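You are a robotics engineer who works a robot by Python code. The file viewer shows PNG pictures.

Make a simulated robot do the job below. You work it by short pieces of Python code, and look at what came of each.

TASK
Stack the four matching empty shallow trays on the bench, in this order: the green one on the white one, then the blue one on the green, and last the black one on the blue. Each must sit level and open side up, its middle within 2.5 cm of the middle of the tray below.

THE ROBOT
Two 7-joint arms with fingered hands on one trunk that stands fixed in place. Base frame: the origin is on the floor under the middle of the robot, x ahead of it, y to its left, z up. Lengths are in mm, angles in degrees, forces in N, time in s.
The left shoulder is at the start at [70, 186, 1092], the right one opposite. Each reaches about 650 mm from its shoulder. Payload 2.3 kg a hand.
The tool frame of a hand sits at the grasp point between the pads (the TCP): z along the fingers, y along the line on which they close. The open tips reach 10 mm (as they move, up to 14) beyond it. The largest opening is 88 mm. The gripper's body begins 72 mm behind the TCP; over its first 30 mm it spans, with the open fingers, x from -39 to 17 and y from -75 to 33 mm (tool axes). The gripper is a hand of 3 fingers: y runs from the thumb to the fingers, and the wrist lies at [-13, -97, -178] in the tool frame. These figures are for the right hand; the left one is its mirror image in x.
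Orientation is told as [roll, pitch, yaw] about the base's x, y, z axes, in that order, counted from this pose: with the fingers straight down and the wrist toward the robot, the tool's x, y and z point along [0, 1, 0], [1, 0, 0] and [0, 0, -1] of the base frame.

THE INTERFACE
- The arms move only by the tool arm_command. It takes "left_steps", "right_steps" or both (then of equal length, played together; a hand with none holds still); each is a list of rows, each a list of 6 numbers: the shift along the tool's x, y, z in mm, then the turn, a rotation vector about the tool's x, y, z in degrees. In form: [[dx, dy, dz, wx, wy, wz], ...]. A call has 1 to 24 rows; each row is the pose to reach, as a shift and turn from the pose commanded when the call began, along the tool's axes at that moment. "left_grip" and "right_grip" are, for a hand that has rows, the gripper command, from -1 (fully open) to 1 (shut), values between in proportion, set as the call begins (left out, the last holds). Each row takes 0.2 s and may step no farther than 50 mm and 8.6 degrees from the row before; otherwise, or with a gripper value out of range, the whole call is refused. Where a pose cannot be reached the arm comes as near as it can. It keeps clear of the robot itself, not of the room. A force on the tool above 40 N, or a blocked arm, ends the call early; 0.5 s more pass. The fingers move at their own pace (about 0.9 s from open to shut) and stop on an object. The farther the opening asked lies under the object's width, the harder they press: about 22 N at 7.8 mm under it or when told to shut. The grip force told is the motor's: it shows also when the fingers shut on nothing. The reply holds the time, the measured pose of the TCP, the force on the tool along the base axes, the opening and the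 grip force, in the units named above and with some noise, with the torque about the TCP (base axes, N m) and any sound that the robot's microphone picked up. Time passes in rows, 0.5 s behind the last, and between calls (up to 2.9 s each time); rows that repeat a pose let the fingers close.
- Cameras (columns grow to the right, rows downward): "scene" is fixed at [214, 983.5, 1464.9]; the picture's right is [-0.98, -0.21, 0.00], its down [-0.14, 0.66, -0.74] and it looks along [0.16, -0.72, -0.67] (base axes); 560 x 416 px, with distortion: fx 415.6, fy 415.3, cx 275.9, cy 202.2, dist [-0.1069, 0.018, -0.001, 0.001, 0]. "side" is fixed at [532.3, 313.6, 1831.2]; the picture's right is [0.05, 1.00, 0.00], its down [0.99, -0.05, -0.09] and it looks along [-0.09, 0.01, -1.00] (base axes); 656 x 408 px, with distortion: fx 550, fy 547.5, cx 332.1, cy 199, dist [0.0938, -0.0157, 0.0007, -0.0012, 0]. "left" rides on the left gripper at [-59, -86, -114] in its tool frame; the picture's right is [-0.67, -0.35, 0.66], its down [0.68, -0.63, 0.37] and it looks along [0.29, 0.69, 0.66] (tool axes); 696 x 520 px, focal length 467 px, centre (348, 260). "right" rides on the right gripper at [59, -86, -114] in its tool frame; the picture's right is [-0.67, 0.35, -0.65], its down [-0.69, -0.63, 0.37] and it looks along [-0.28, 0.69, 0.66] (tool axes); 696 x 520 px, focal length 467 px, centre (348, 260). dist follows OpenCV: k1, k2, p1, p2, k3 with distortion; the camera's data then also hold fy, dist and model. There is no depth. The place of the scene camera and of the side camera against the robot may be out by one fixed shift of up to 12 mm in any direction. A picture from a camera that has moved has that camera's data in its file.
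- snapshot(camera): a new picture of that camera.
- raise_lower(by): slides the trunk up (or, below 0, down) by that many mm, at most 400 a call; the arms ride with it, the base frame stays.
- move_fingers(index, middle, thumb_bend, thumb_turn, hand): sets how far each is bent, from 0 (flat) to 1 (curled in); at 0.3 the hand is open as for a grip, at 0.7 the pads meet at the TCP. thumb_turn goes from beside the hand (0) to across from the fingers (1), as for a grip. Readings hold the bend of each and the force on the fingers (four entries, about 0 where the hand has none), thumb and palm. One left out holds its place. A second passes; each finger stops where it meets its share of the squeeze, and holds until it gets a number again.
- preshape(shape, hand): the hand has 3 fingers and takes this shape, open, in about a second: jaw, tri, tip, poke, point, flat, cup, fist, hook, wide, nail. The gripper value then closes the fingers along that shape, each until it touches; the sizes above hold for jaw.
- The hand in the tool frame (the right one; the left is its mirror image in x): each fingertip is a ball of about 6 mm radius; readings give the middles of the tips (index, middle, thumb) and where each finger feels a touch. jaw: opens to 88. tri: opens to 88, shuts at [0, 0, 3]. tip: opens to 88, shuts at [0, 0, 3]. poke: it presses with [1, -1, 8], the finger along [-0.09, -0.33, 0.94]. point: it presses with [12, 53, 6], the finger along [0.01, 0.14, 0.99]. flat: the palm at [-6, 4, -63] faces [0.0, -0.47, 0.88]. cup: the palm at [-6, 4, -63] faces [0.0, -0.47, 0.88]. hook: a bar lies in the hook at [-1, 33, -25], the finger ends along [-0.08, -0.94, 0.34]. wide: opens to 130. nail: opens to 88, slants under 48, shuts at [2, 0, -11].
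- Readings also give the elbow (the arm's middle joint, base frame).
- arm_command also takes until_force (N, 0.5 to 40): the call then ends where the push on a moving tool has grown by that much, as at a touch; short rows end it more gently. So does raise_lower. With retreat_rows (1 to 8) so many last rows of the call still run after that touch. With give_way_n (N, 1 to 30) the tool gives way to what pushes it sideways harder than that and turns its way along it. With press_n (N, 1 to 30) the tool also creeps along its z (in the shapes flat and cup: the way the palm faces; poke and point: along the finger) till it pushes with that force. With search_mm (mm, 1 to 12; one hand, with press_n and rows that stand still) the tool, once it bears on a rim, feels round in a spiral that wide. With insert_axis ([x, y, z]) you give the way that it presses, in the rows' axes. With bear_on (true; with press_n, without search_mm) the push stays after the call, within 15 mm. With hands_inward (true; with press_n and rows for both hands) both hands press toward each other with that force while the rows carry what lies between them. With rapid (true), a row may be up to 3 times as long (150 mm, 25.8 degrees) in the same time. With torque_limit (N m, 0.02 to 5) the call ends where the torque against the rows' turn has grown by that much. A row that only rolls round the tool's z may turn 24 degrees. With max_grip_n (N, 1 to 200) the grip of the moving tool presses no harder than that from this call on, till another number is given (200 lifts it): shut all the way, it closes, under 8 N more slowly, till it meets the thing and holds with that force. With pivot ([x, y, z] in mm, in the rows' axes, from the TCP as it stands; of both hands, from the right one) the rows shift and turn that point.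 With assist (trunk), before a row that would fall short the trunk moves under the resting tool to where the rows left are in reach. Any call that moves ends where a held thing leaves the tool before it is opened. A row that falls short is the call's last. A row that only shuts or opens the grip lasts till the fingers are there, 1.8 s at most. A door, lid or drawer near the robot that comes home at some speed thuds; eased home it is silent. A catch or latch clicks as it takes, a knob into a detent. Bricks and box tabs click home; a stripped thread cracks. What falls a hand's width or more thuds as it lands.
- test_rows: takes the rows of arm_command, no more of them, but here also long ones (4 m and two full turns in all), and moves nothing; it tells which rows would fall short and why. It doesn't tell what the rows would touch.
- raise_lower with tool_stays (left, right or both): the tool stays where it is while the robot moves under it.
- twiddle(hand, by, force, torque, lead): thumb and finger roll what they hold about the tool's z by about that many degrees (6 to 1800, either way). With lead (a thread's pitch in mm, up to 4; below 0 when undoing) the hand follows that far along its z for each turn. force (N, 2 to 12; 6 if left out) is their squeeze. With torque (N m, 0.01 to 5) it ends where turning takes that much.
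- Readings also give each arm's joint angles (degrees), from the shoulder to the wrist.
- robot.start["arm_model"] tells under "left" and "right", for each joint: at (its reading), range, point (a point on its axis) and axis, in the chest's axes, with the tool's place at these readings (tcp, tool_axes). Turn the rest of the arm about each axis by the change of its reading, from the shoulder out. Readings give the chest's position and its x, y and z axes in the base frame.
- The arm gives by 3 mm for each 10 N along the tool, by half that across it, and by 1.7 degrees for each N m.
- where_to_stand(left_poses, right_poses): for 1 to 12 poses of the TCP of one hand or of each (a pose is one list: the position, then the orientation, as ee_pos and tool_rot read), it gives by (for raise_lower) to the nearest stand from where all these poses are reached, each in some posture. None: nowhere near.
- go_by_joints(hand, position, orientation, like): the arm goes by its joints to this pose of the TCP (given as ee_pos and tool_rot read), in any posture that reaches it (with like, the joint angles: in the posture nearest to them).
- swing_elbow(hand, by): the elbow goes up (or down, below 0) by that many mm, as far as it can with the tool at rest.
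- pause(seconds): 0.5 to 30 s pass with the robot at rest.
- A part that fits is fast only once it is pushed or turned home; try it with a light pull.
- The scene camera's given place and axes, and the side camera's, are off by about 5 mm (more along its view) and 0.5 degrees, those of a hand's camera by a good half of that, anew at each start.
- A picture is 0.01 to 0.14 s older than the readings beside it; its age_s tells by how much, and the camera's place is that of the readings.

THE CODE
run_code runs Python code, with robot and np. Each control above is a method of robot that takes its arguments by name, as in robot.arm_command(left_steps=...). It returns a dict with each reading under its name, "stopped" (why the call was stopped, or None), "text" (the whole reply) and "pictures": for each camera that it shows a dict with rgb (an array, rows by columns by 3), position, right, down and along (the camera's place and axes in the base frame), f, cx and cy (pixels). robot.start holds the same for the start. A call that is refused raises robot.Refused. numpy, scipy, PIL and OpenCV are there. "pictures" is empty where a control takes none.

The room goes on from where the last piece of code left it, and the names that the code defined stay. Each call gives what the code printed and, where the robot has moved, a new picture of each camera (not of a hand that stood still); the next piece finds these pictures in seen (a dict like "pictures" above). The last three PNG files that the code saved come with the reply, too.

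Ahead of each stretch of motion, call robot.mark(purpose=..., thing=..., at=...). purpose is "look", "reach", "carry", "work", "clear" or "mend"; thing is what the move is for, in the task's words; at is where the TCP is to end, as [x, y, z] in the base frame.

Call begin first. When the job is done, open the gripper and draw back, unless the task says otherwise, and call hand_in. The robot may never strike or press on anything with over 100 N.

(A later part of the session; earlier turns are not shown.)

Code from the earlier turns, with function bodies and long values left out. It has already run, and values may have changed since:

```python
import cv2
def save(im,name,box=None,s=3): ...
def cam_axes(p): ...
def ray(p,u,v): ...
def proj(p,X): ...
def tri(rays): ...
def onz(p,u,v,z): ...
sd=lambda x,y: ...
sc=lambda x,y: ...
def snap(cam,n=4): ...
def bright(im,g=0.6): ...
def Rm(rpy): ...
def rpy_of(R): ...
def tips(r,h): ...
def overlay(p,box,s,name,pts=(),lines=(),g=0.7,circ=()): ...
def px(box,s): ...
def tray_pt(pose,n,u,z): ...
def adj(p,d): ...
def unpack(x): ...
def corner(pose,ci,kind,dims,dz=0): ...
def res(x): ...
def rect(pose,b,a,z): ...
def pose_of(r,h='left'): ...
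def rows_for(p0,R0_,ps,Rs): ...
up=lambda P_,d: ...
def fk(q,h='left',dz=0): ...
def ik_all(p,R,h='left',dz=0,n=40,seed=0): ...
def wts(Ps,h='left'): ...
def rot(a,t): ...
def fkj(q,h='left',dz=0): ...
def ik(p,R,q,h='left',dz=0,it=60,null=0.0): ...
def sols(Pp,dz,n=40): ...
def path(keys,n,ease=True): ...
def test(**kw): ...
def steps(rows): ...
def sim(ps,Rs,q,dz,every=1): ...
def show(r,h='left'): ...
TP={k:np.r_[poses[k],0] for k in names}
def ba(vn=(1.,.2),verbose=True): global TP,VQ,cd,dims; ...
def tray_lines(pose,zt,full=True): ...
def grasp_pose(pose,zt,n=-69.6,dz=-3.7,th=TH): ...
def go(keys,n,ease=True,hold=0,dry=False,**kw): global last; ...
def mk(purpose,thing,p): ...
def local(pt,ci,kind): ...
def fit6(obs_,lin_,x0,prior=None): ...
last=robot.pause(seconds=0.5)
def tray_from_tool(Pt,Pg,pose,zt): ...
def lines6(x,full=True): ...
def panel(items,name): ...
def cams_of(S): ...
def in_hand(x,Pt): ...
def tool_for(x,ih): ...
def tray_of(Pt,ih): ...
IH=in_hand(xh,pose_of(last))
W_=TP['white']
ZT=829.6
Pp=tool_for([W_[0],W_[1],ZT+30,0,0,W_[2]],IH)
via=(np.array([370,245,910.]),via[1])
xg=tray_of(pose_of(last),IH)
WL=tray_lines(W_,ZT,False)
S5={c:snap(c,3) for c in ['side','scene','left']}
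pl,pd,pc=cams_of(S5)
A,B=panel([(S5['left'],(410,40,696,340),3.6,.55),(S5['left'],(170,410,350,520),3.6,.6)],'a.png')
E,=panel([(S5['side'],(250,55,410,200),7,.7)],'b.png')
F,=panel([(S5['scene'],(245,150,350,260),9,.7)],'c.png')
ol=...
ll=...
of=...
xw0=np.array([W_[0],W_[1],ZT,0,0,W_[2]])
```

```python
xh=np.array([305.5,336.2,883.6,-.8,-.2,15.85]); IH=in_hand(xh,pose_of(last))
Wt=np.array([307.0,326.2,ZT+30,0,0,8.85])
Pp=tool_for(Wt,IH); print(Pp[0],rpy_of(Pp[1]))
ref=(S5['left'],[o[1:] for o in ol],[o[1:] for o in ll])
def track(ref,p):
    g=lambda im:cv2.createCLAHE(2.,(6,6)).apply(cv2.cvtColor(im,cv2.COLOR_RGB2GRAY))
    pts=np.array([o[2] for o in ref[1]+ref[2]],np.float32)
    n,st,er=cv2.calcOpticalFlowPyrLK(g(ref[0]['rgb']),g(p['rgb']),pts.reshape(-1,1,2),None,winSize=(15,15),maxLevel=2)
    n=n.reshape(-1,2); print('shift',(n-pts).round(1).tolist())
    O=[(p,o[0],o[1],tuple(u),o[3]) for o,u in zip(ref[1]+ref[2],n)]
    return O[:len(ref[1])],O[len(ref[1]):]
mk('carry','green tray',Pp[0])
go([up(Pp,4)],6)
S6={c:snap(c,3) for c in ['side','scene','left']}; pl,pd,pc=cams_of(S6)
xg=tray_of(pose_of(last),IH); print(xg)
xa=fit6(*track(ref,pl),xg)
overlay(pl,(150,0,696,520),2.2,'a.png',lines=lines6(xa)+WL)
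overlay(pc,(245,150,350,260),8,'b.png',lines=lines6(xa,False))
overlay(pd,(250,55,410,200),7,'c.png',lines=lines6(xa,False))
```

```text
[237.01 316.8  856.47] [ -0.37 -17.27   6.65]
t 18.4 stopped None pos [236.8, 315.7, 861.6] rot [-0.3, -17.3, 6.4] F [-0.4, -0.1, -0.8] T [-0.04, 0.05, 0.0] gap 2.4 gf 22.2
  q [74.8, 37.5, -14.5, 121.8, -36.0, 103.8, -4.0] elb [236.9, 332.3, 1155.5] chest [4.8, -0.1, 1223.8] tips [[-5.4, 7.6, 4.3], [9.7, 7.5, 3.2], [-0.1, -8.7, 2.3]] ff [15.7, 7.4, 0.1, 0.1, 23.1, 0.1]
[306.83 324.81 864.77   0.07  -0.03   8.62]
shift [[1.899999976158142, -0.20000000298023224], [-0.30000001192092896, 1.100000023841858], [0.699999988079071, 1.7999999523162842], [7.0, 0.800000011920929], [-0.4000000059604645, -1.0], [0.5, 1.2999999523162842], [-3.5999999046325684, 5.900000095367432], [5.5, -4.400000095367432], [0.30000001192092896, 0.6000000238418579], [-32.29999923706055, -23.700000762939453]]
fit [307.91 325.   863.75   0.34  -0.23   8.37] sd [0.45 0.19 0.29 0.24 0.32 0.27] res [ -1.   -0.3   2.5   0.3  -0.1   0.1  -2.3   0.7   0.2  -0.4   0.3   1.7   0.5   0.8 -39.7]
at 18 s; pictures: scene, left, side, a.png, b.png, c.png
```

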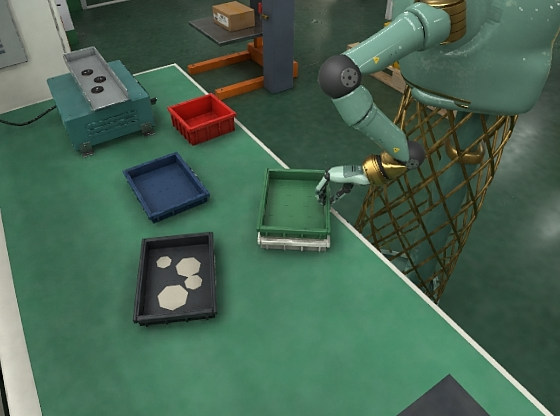

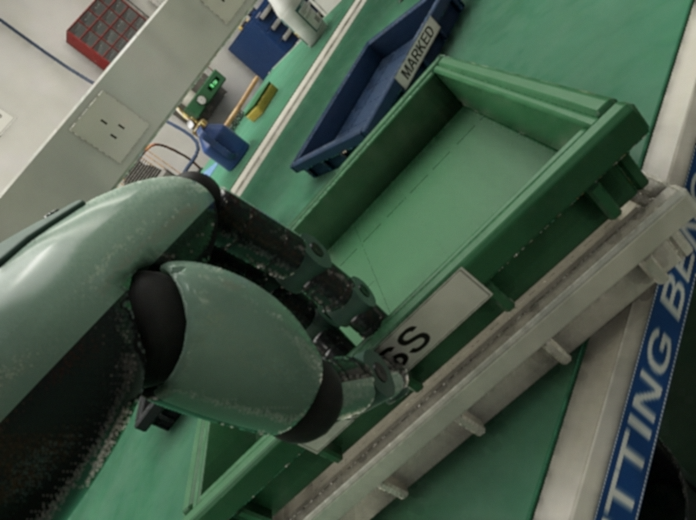

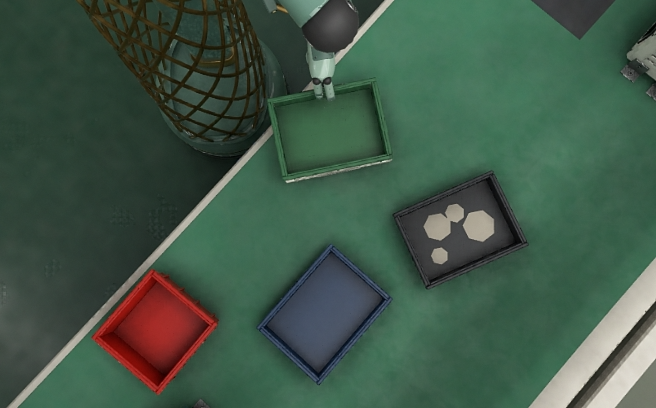

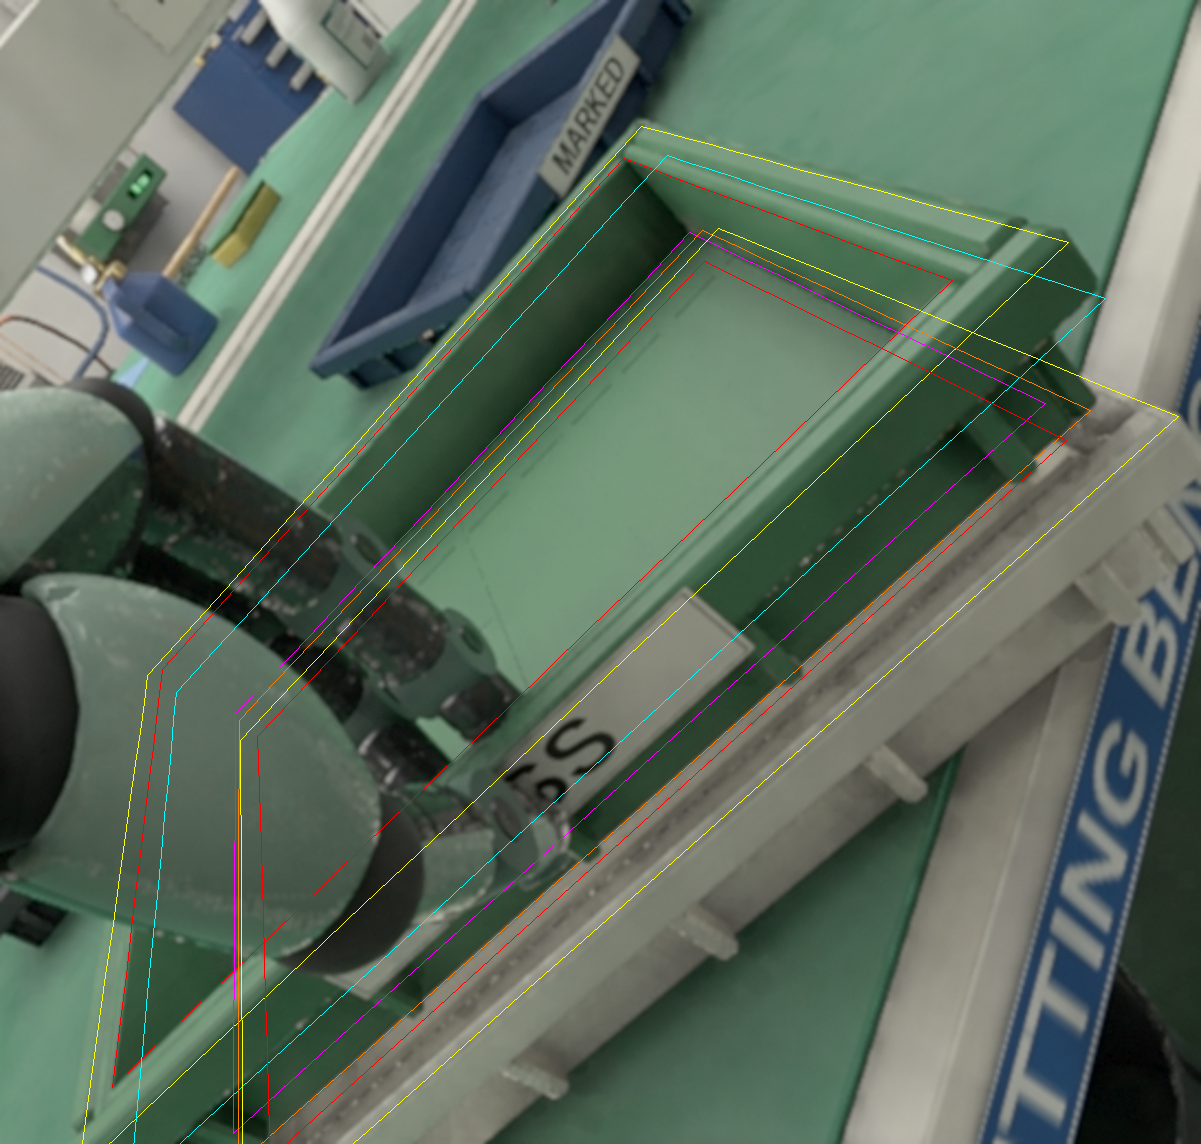

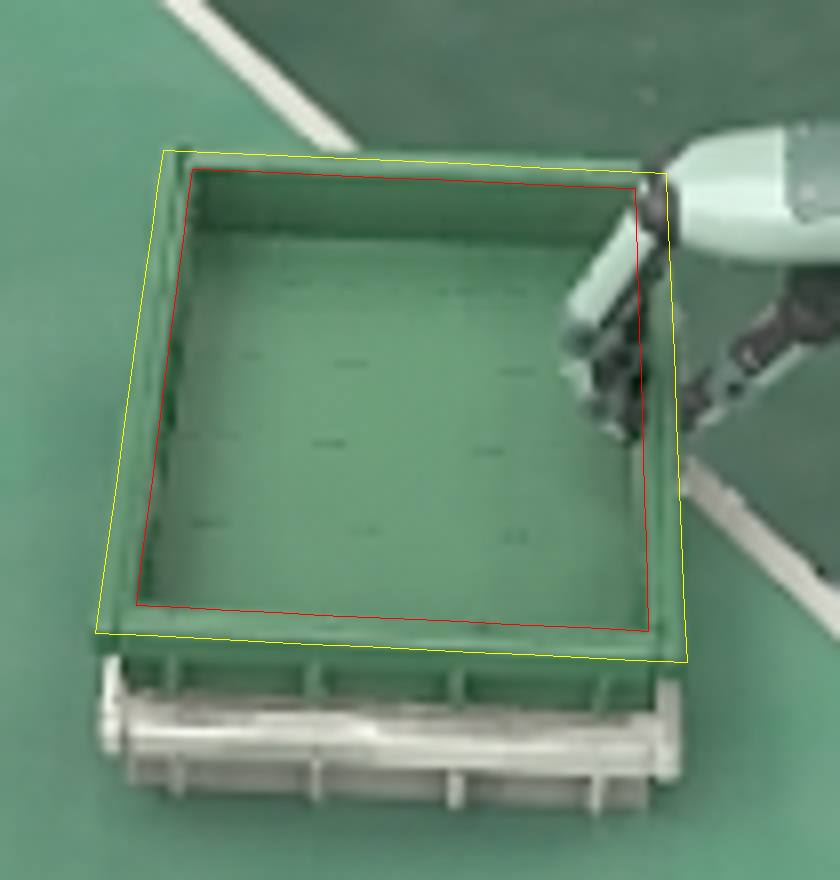

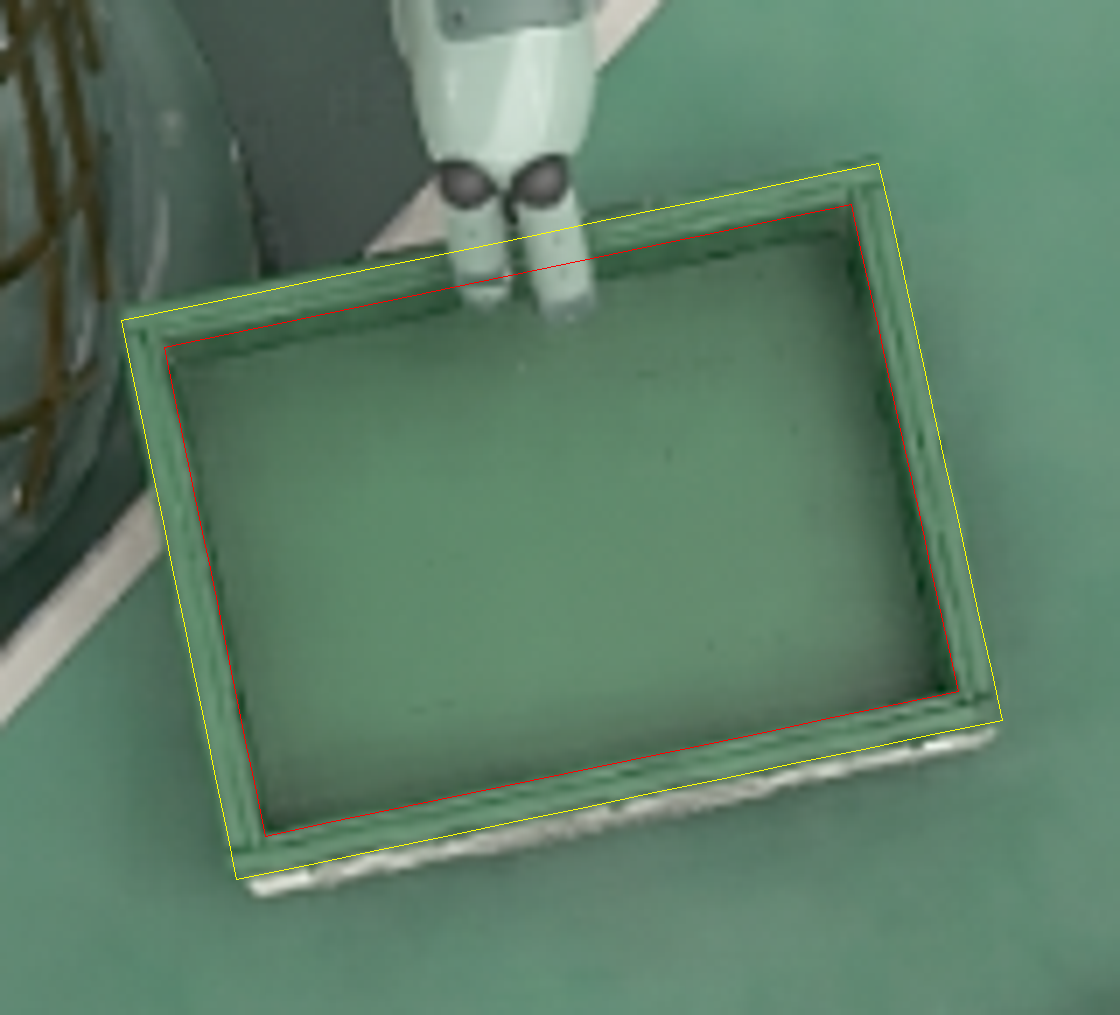

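```python
P0=pose_of(last)
go([(P0[0]+[0,0.9,-8],P0[1])],4,ease=False,until_force=2.5)
S7={c:snap(c,2) for c in ['scene','left']}
save(bright(S7['left']['rgb'],.7),'a.png',(200,30,696,520),2.4)
```

```text
t 19.7 stopped stopped in row 4 (left hand): the force on the tool changed by as much as was asked; the commanded pose now lies on the row's line, as far along as the tool got pos [236.7, 316.8, 857.0] rot [-0.3, -17.3, 6.4] F [0.3, 0.2, 0.5] T [0.02, 0.07, -0.06] gap 2.4 gf 22.0
  q [73.5, 37.6, -13.6, 120.3, -35.7, 103.3, -3.7] elb [234.7, 330.2, 1152.5] chest [4.7, 0.1, 1223.8] tips [[-5.4, 7.6, 4.3], [9.7, 7.5, 3.2], [-0.1, -8.7, 2.3]] ff [15.4, 7.5, 0.0, 0.0, 23.1, 0.0]
["stopped in row 4 (left hand): the force on the tool changed by as much as was asked; the commanded pose now lies on the row's line, as far along as the tool got"]
at 20 s; pictures: scene, left, side, a.png
```

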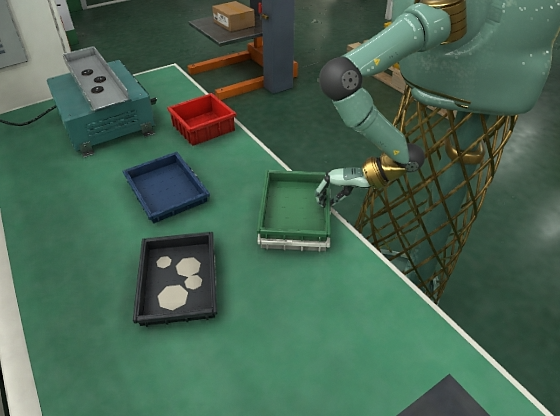

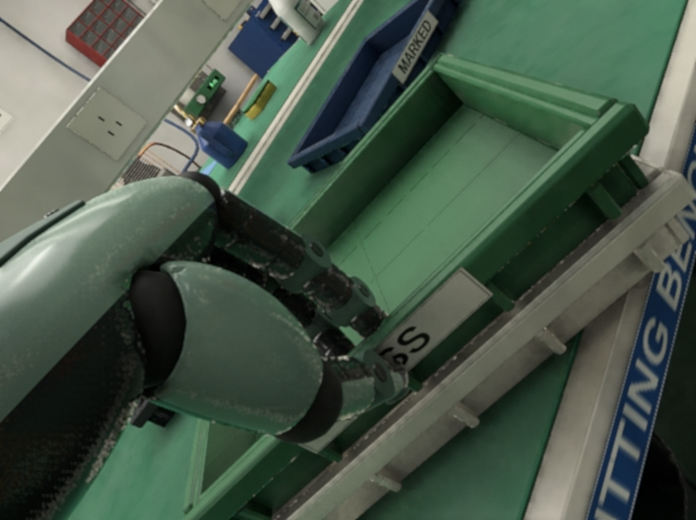

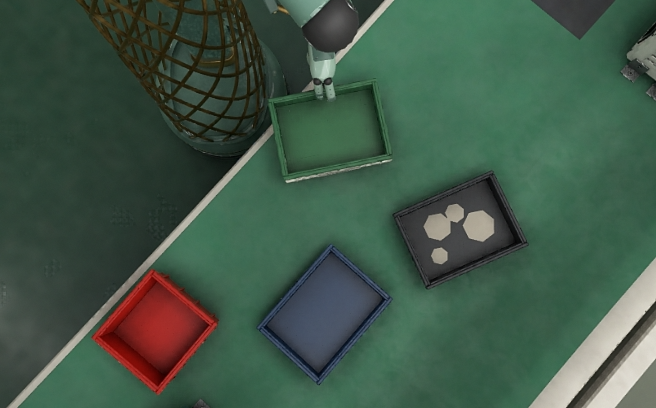

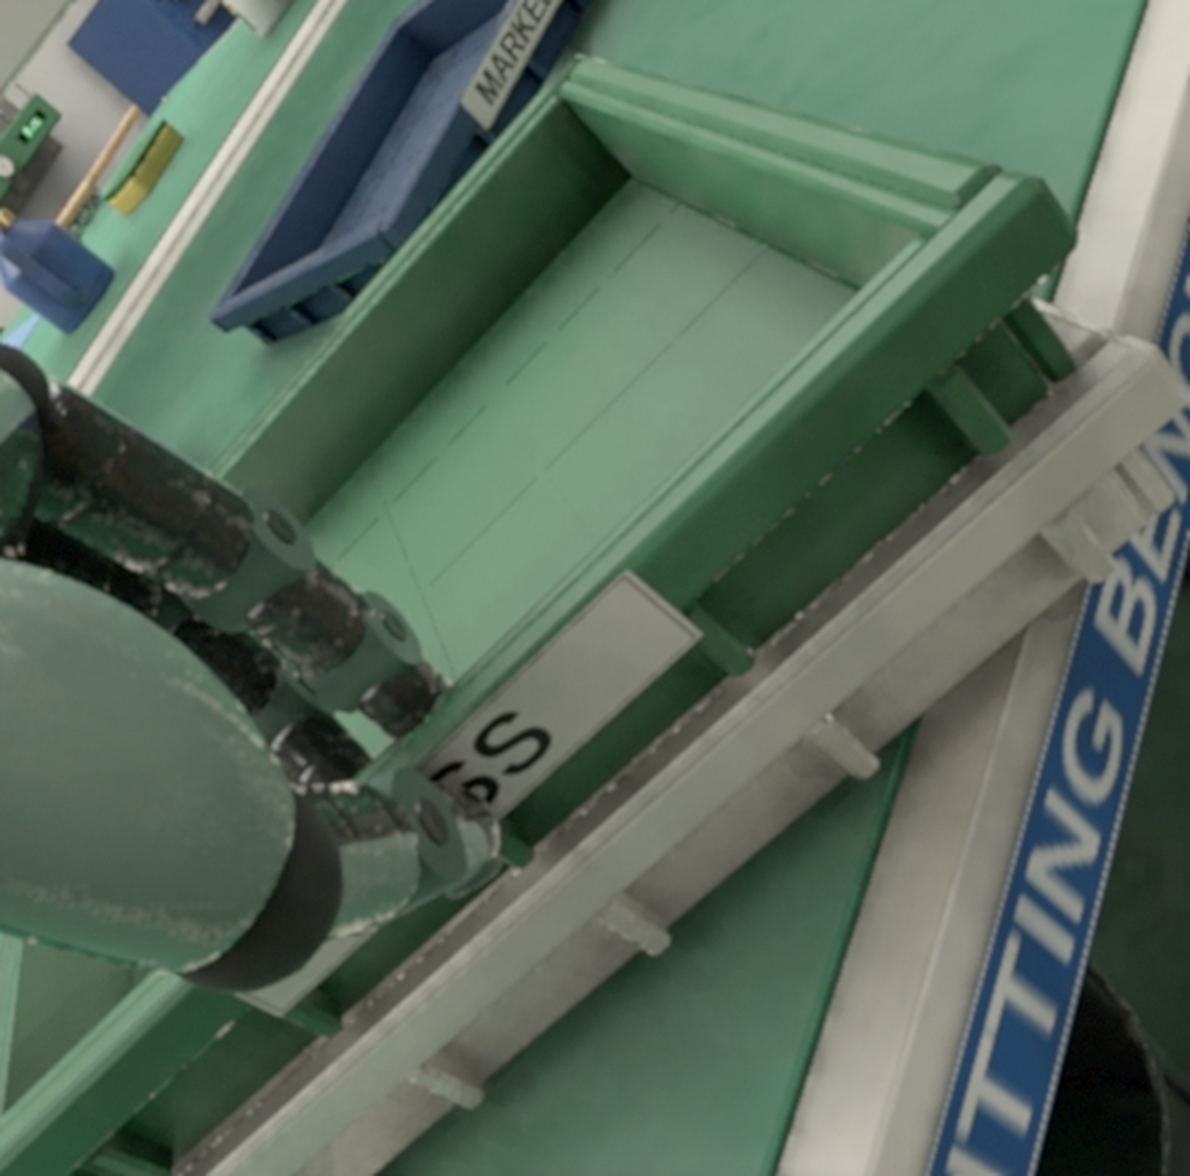

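```python
P0=pose_of(last)
mk('clear','green tray',P0[0]+[6,1,48])
ps,Rs=path([P0,(P0[0]+[0,0,25],P0[1]),(P0[0]+[6,1,48],P0[1])],5)
rows=[[0.]*6]*4+rows_for(*P0,ps,Rs)
t=robot.test_rows(left_steps=rows)['text'].split('\n')[0]; print(t)
if t.startswith('every'):
    last=robot.arm_command(left_steps=rows,left_grip=0.3); show(last)
S8={c:snap(c,3) for c in ['side','scene','left']}; pl,pd,pc=cams_of(S8); r8=last
overlay(pl,(150,0,696,520),2.2,'a.png',lines=lines6(Wt)+tray_lines(TP['blue'],ZT,False))
overlay(pc,(245,150,350,260),8,'b.png',lines=lines6(Wt,False))
overlay(pd,(240,55,540,400),3.5,'c.png',lines=lines6(Wt,False)+tray_lines(TP['blue'],ZT,False)+tray_lines(TP['black'],ZT,False))
```

```text
every row is in reach
t 22.8 stopped None pos [242.3, 317.6, 903.9] rot [-0.3, -17.4, 6.4] F [-1.1, 0.3, -0.2] T [0.01, 0.01, 0.0] gap 31.9 gf 0.1
  q [89.6, 42.0, -23.7, 131.9, -43.1, 101.3, -8.4] elb [233.9, 343.4, 1199.6] chest [4.1, 0.3, 1224.0] tips [[-5.0, 21.3, 3.2], [9.1, 20.8, 3.1], [0.6, -23.4, 2.2]] ff [0.1, 0.1, 0.0, 0.1, 0.0, 0.1]
at 23 s; pictures: scene, left, side, a.png, b.png, c.png
```

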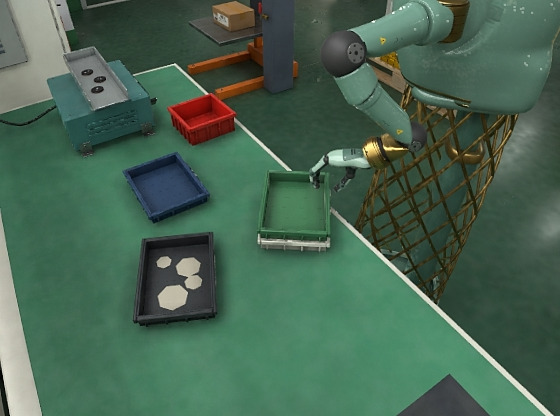

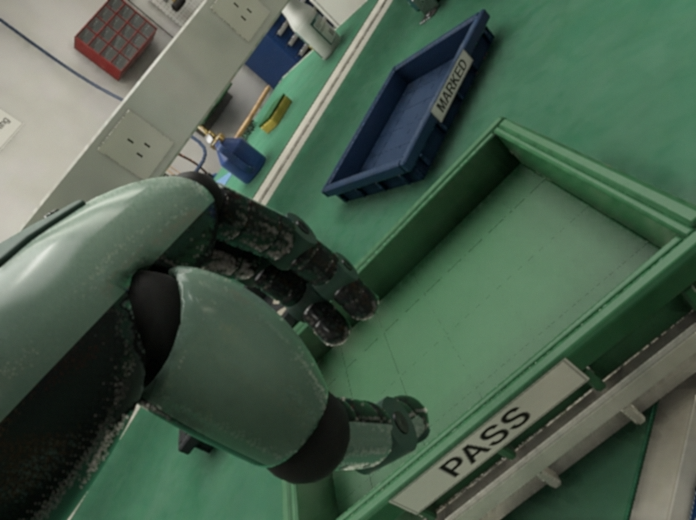

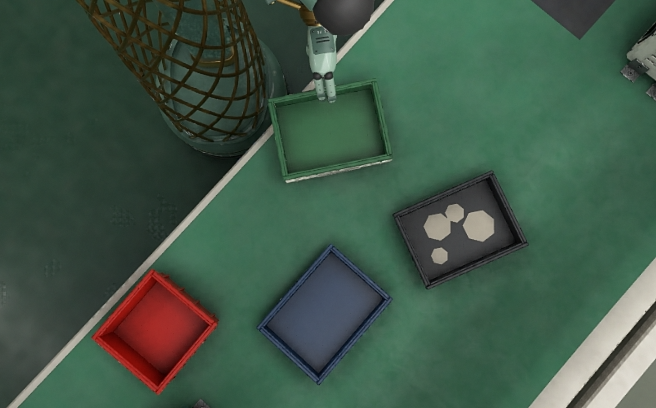

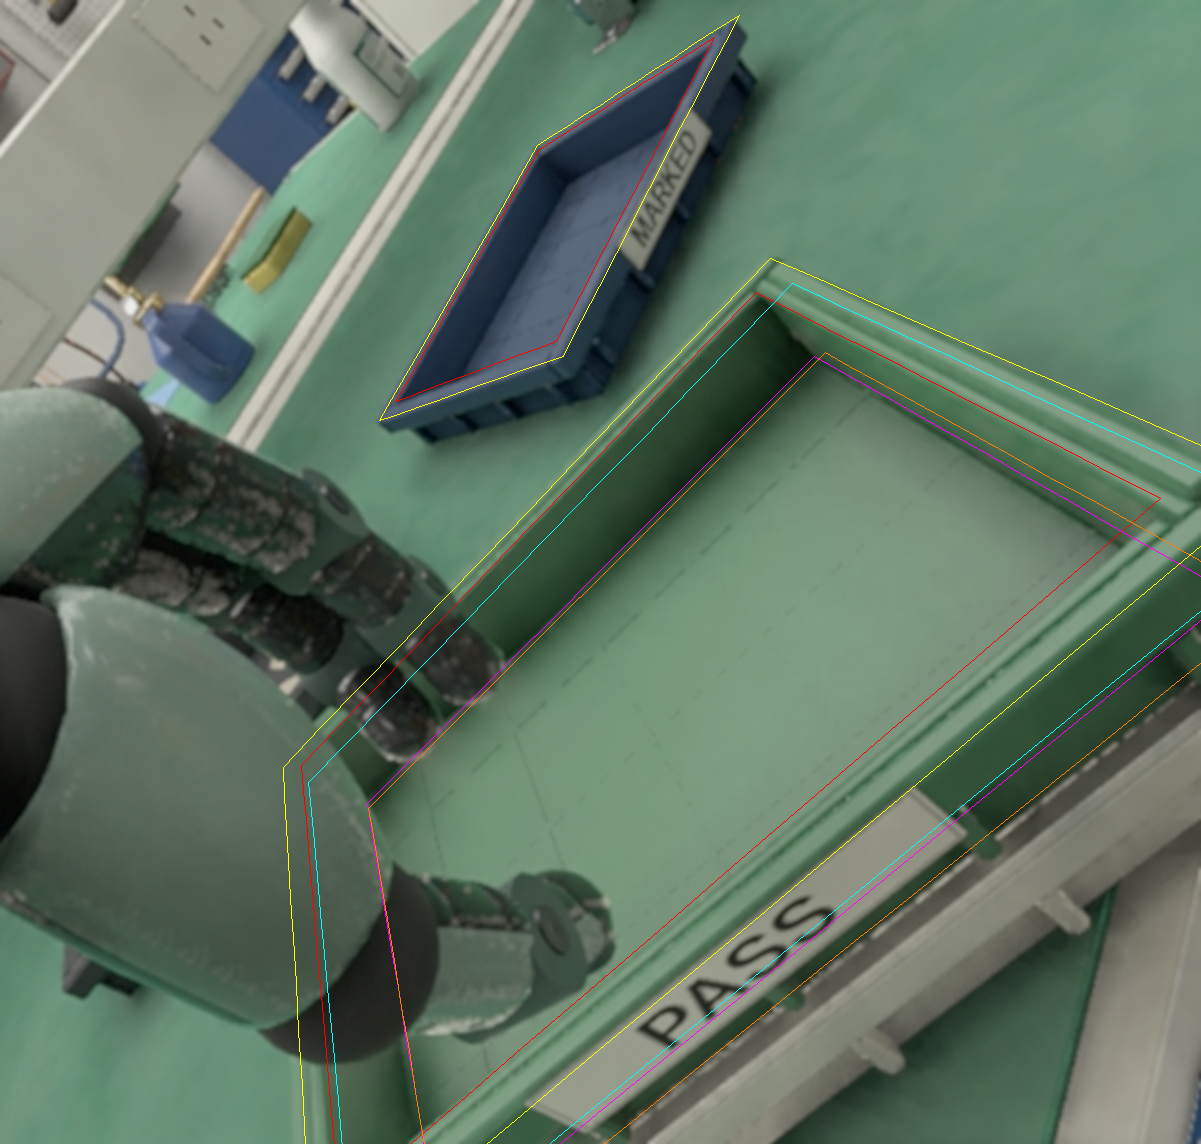

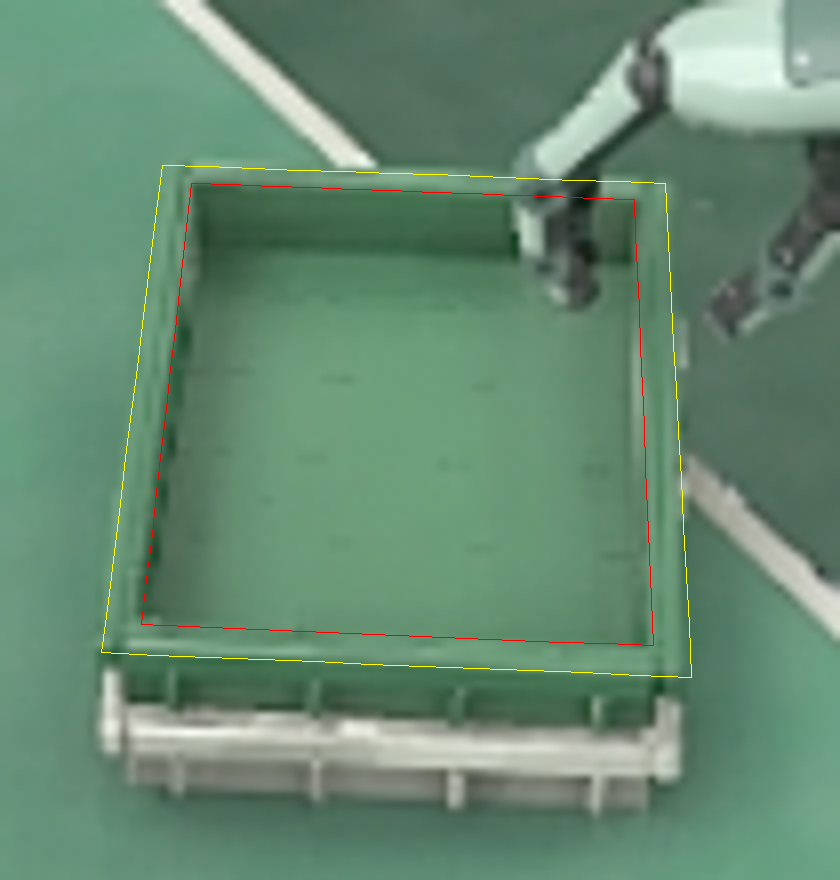

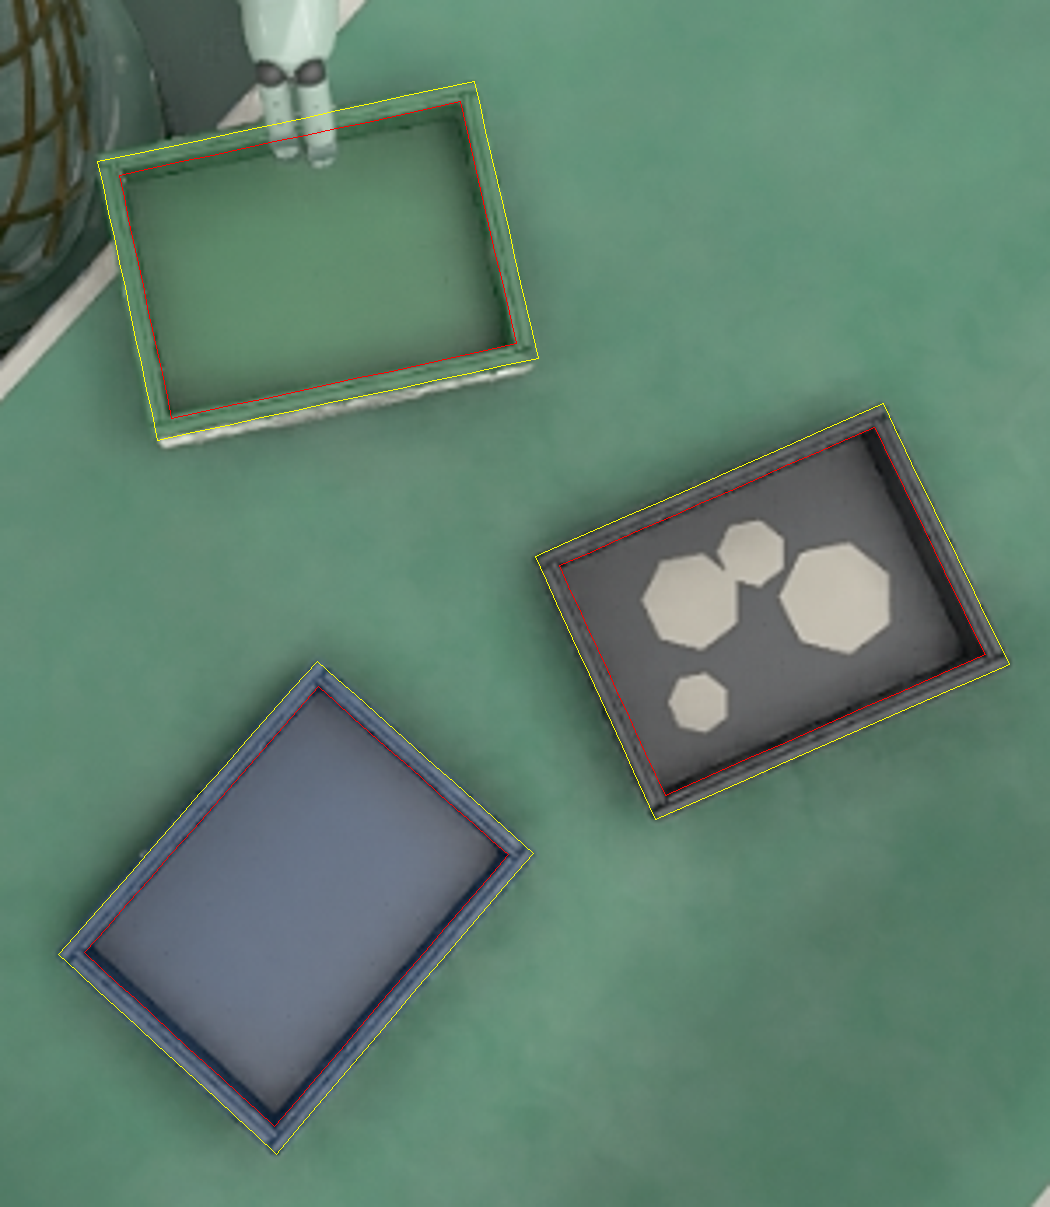

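```python
H=px((150,0),2.2)
A,B=panel([(S8['left'],(470,100,696,300),4.5,.55),(S8['left'],(270,450,400,520),4.5,.6)],'a.png')
Gb=grasp_pose(TP['blue'],ZT,n=-69.2,dz=-3.6); print(Gb[0])
q=np.array(last['left_joint angles'])
for h,dz in [(130,130),(110,130),(0,50),(0,30),(0,10),(0,0)]:
    qq,e,pts=ik(*up(Gb,h),[94,4,21,44,85,46,-74],dz=dz,null=3); print(h,dz,qq.round(0),round(e,1),pts[3].round(0))
for h in (110,130,150):
    go([(np.array([400,290,945.]),Rm([0,-15,22])),up(Gb,h)],13,dry=True)
```

```text
[586.08 246.85 826.  ]
130 130 [ 94.   4.  21.  45.  85.  46. -72.] 0.0 [ 303.  195. 1217.]
110 130 [ 89.   3.  21.  39.  85.  45. -73.] 0.0 [ 302.  191. 1196.]
0 50 [ 77.   1.  23.  22.  87.  44. -81.] 0.1 [ 292.  180. 1072.]
0 30 [ 86.   2.  21.  35.  85.  45. -75.] 0.0 [ 300.  188. 1084.]
0 10 [ 91.   3.  21.  42.  84.  46. -73.] 0.0 [ 303.  193. 1087.]
0 0 [ 94.   4.  21.  45.  85.  46. -72.] 0.0 [ 303.  195. 1087.]
NOT MOVED: every row is in reach (np.float64(36.9), np.float64(4.2))
NOT MOVED: every row is in reach (np.float64(37.1), np.float64(4.2))
NOT MOVED: every row is in reach (np.float64(37.6), np.float64(4.2))
at 23 s; pictures: scene, side, a.png
```

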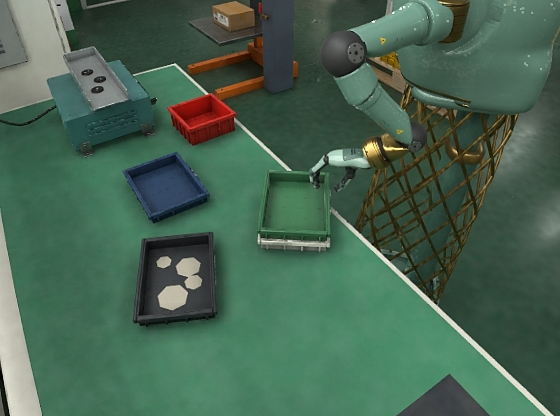

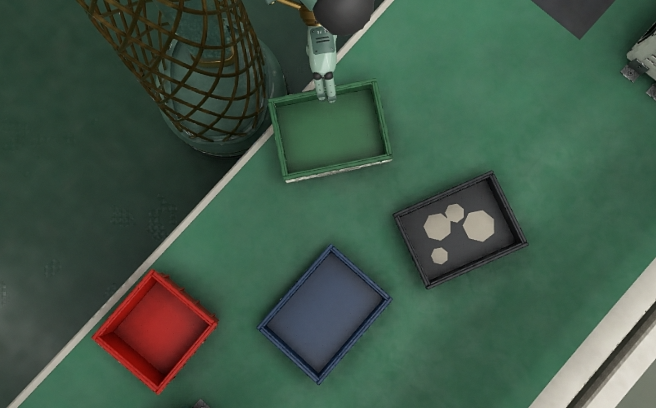

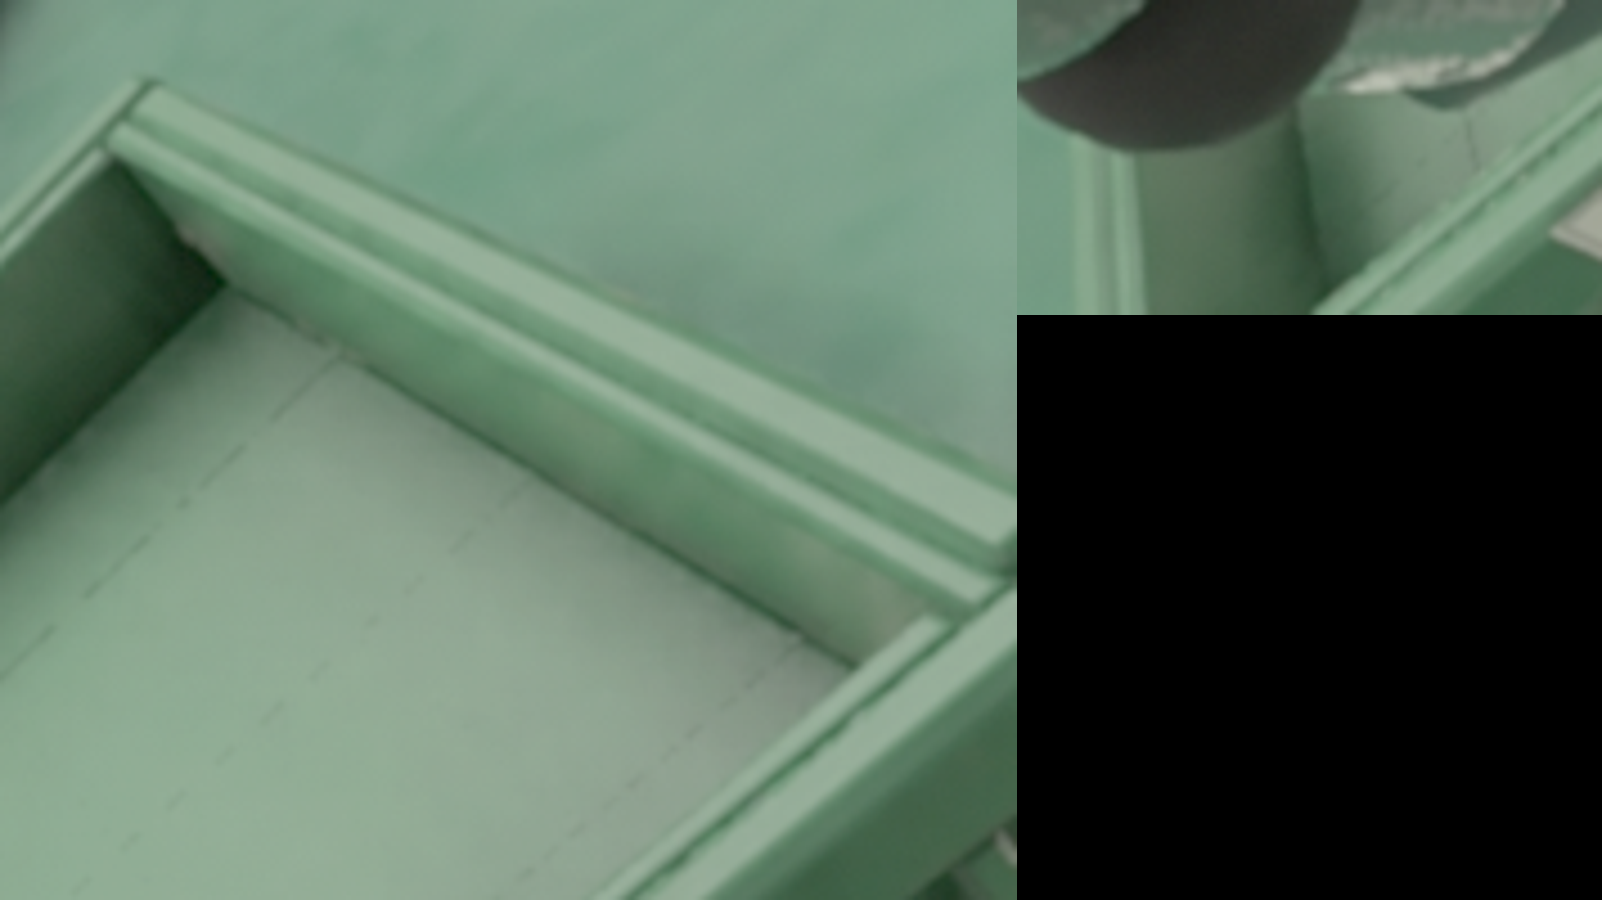

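```python
ol=[(pl,3,'inner',A(107,152),.8),(pl,3,'floor',A(228,285),.8),(pl,0,'inner',A(930,615),1.),(pl,3,'outer',A(147,75),2)]
ll=[(pl,3,'floor',A(858,668),.8),(pl,2,'inner',A(2,265),1),(pl,0,'inner',A(598,897),1),(pl,0,'inner',B(1312,312),1),(pl,1,'inner',B(1145,305),1),(pl,2,'floor',A(2,505),1)]
xgreen=fit6(ol,ll,Wt)
mk('reach','blue tray',Gb[0])
if go([(np.array([400,290,945.]),Rm([0,-15,22])),up(Gb,138)],13):
    last=robot.raise_lower(by=-108); show(last)
S9={c:snap(c,3) for c in ['side','scene','left']}; pl,pd,pc=cams_of(S9)
overlay(pl,(150,0,696,520),2.2,'a.png',lines=tray_lines(TP['blue'],ZT),circ=[tips(last,'left')])
overlay(pd,(240,55,540,400),3.5,'c.png',lines=lines6(Wt,False)+tray_lines(TP['blue'],ZT,False)+tray_lines(TP['black'],ZT,False))
```

```text
fit [306.23 327.4  859.82   0.29  -0.63   7.96] sd [0.79 0.24 0.49 0.37 0.29 0.19] res [ 0.8 -0.1  0.1 -0.2  0.3 -0.1 -0.9  0.6 -1.1  0.5 -0.8  0.4  0.  -0. ]
t 26.0 stopped None pos [590.7, 242.5, 966.3] rot [0.1, -14.1, 45.1] F [0.6, -0.2, 0.8] T [0.02, 0.02, -0.01] gap 31.9 gf 0.0
  q [97.3, -2.1, 6.0, 45.6, 100.7, 40.5, -73.8] elb [300.6, 174.9, 1227.4] chest [7.0, -1.3, 1222.7] tips [[-5.0, 21.3, 3.2], [9.1, 20.8, 3.1], [0.6, -23.4, 2.2]] ff [0.1, 0.0, 0.0, 0.0, 0.0, 0.0]
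t 27.8 stopped None pos [589.1, 242.5, 857.7] rot [0.1, -14.1, 45.1] F [-0.3, 0.3, -0.7] T [0.01, 0.01, -0.05] gap 31.9 gf 0.1
  q [97.1, -2.4, 5.1, 45.4, 101.6, 40.0, -73.8] elb [299.1, 175.5, 1119.9] chest [4.4, -1.0, 1115.3] tips [[-5.0, 21.3, 3.2], [9.1, 20.8, 3.1], [0.6, -23.4, 2.2]] ff [0.1, 0.0, 0.0, 0.1, 0.0, 0.0]
at 28 s; pictures: scene, right, left, side, a.png, c.png
```

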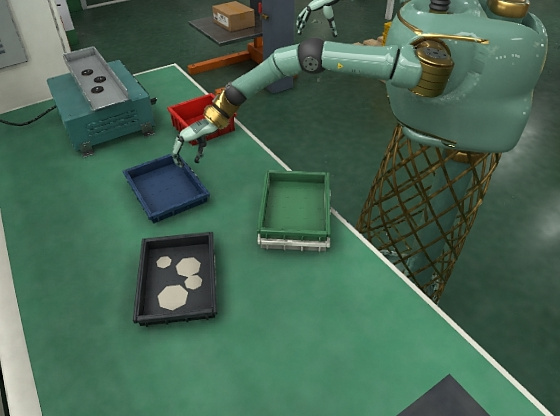

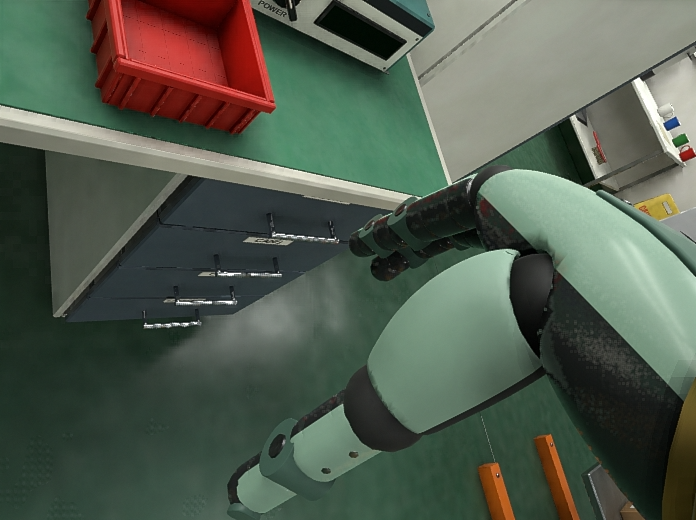

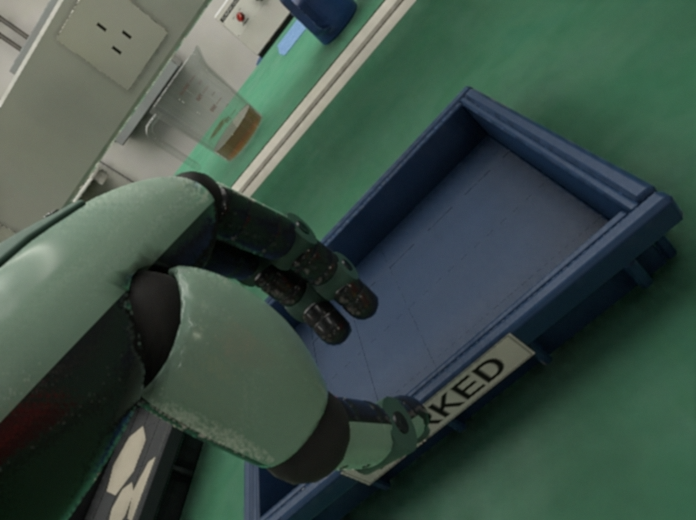

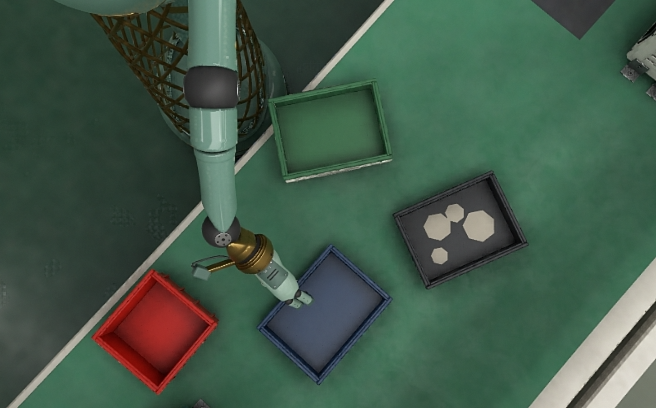

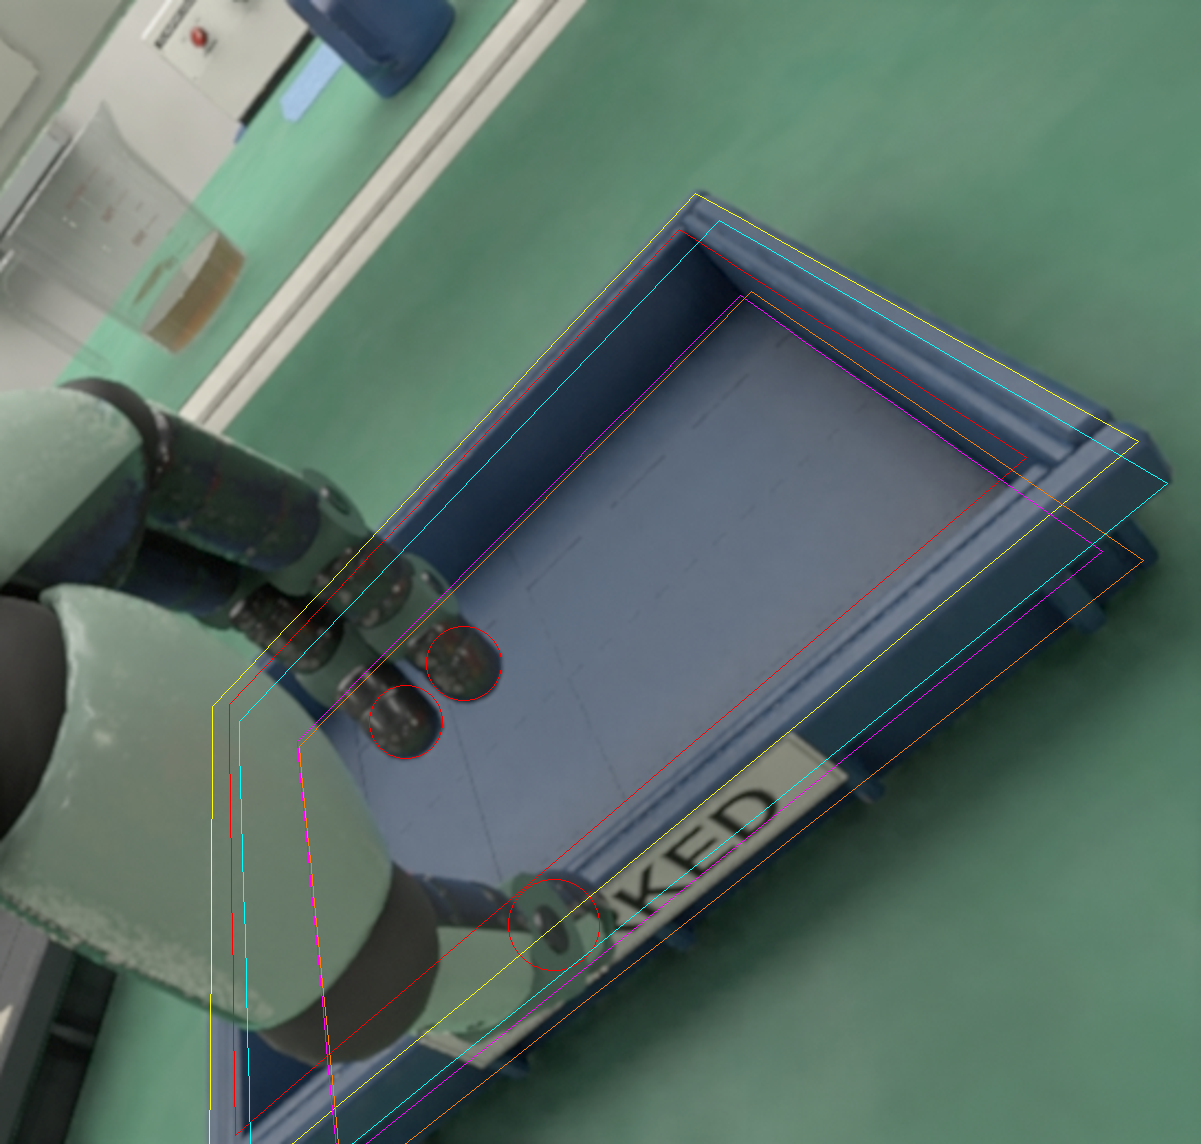

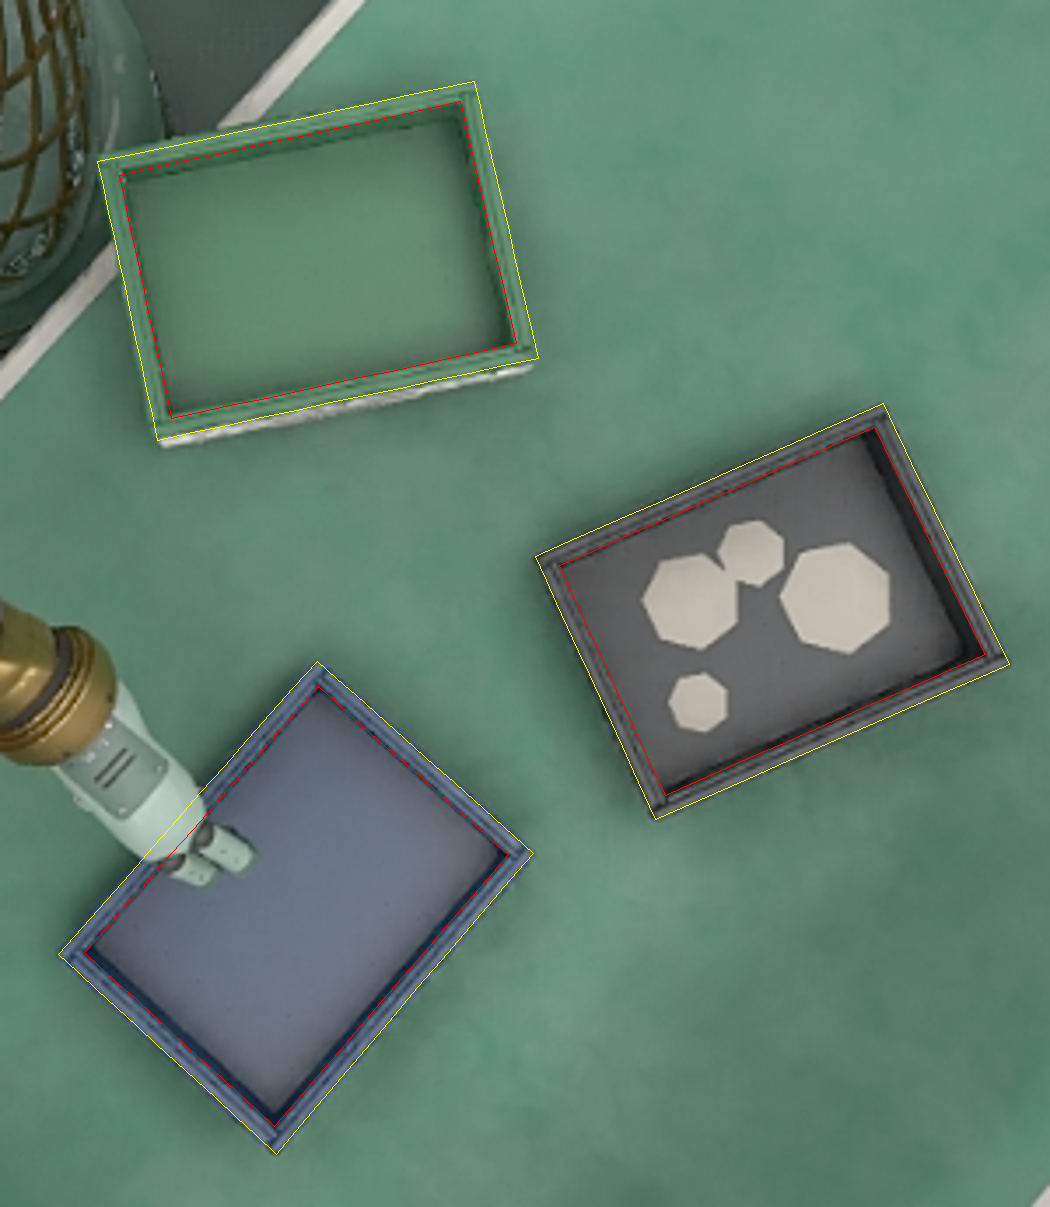

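```python
A,B=panel([(S9['left'],(440,70,696,290),4,.5),(S9['left'],(220,440,360,520),4,.5)],'a.png')
```

```text
at 28 s; pictures: a.png
```

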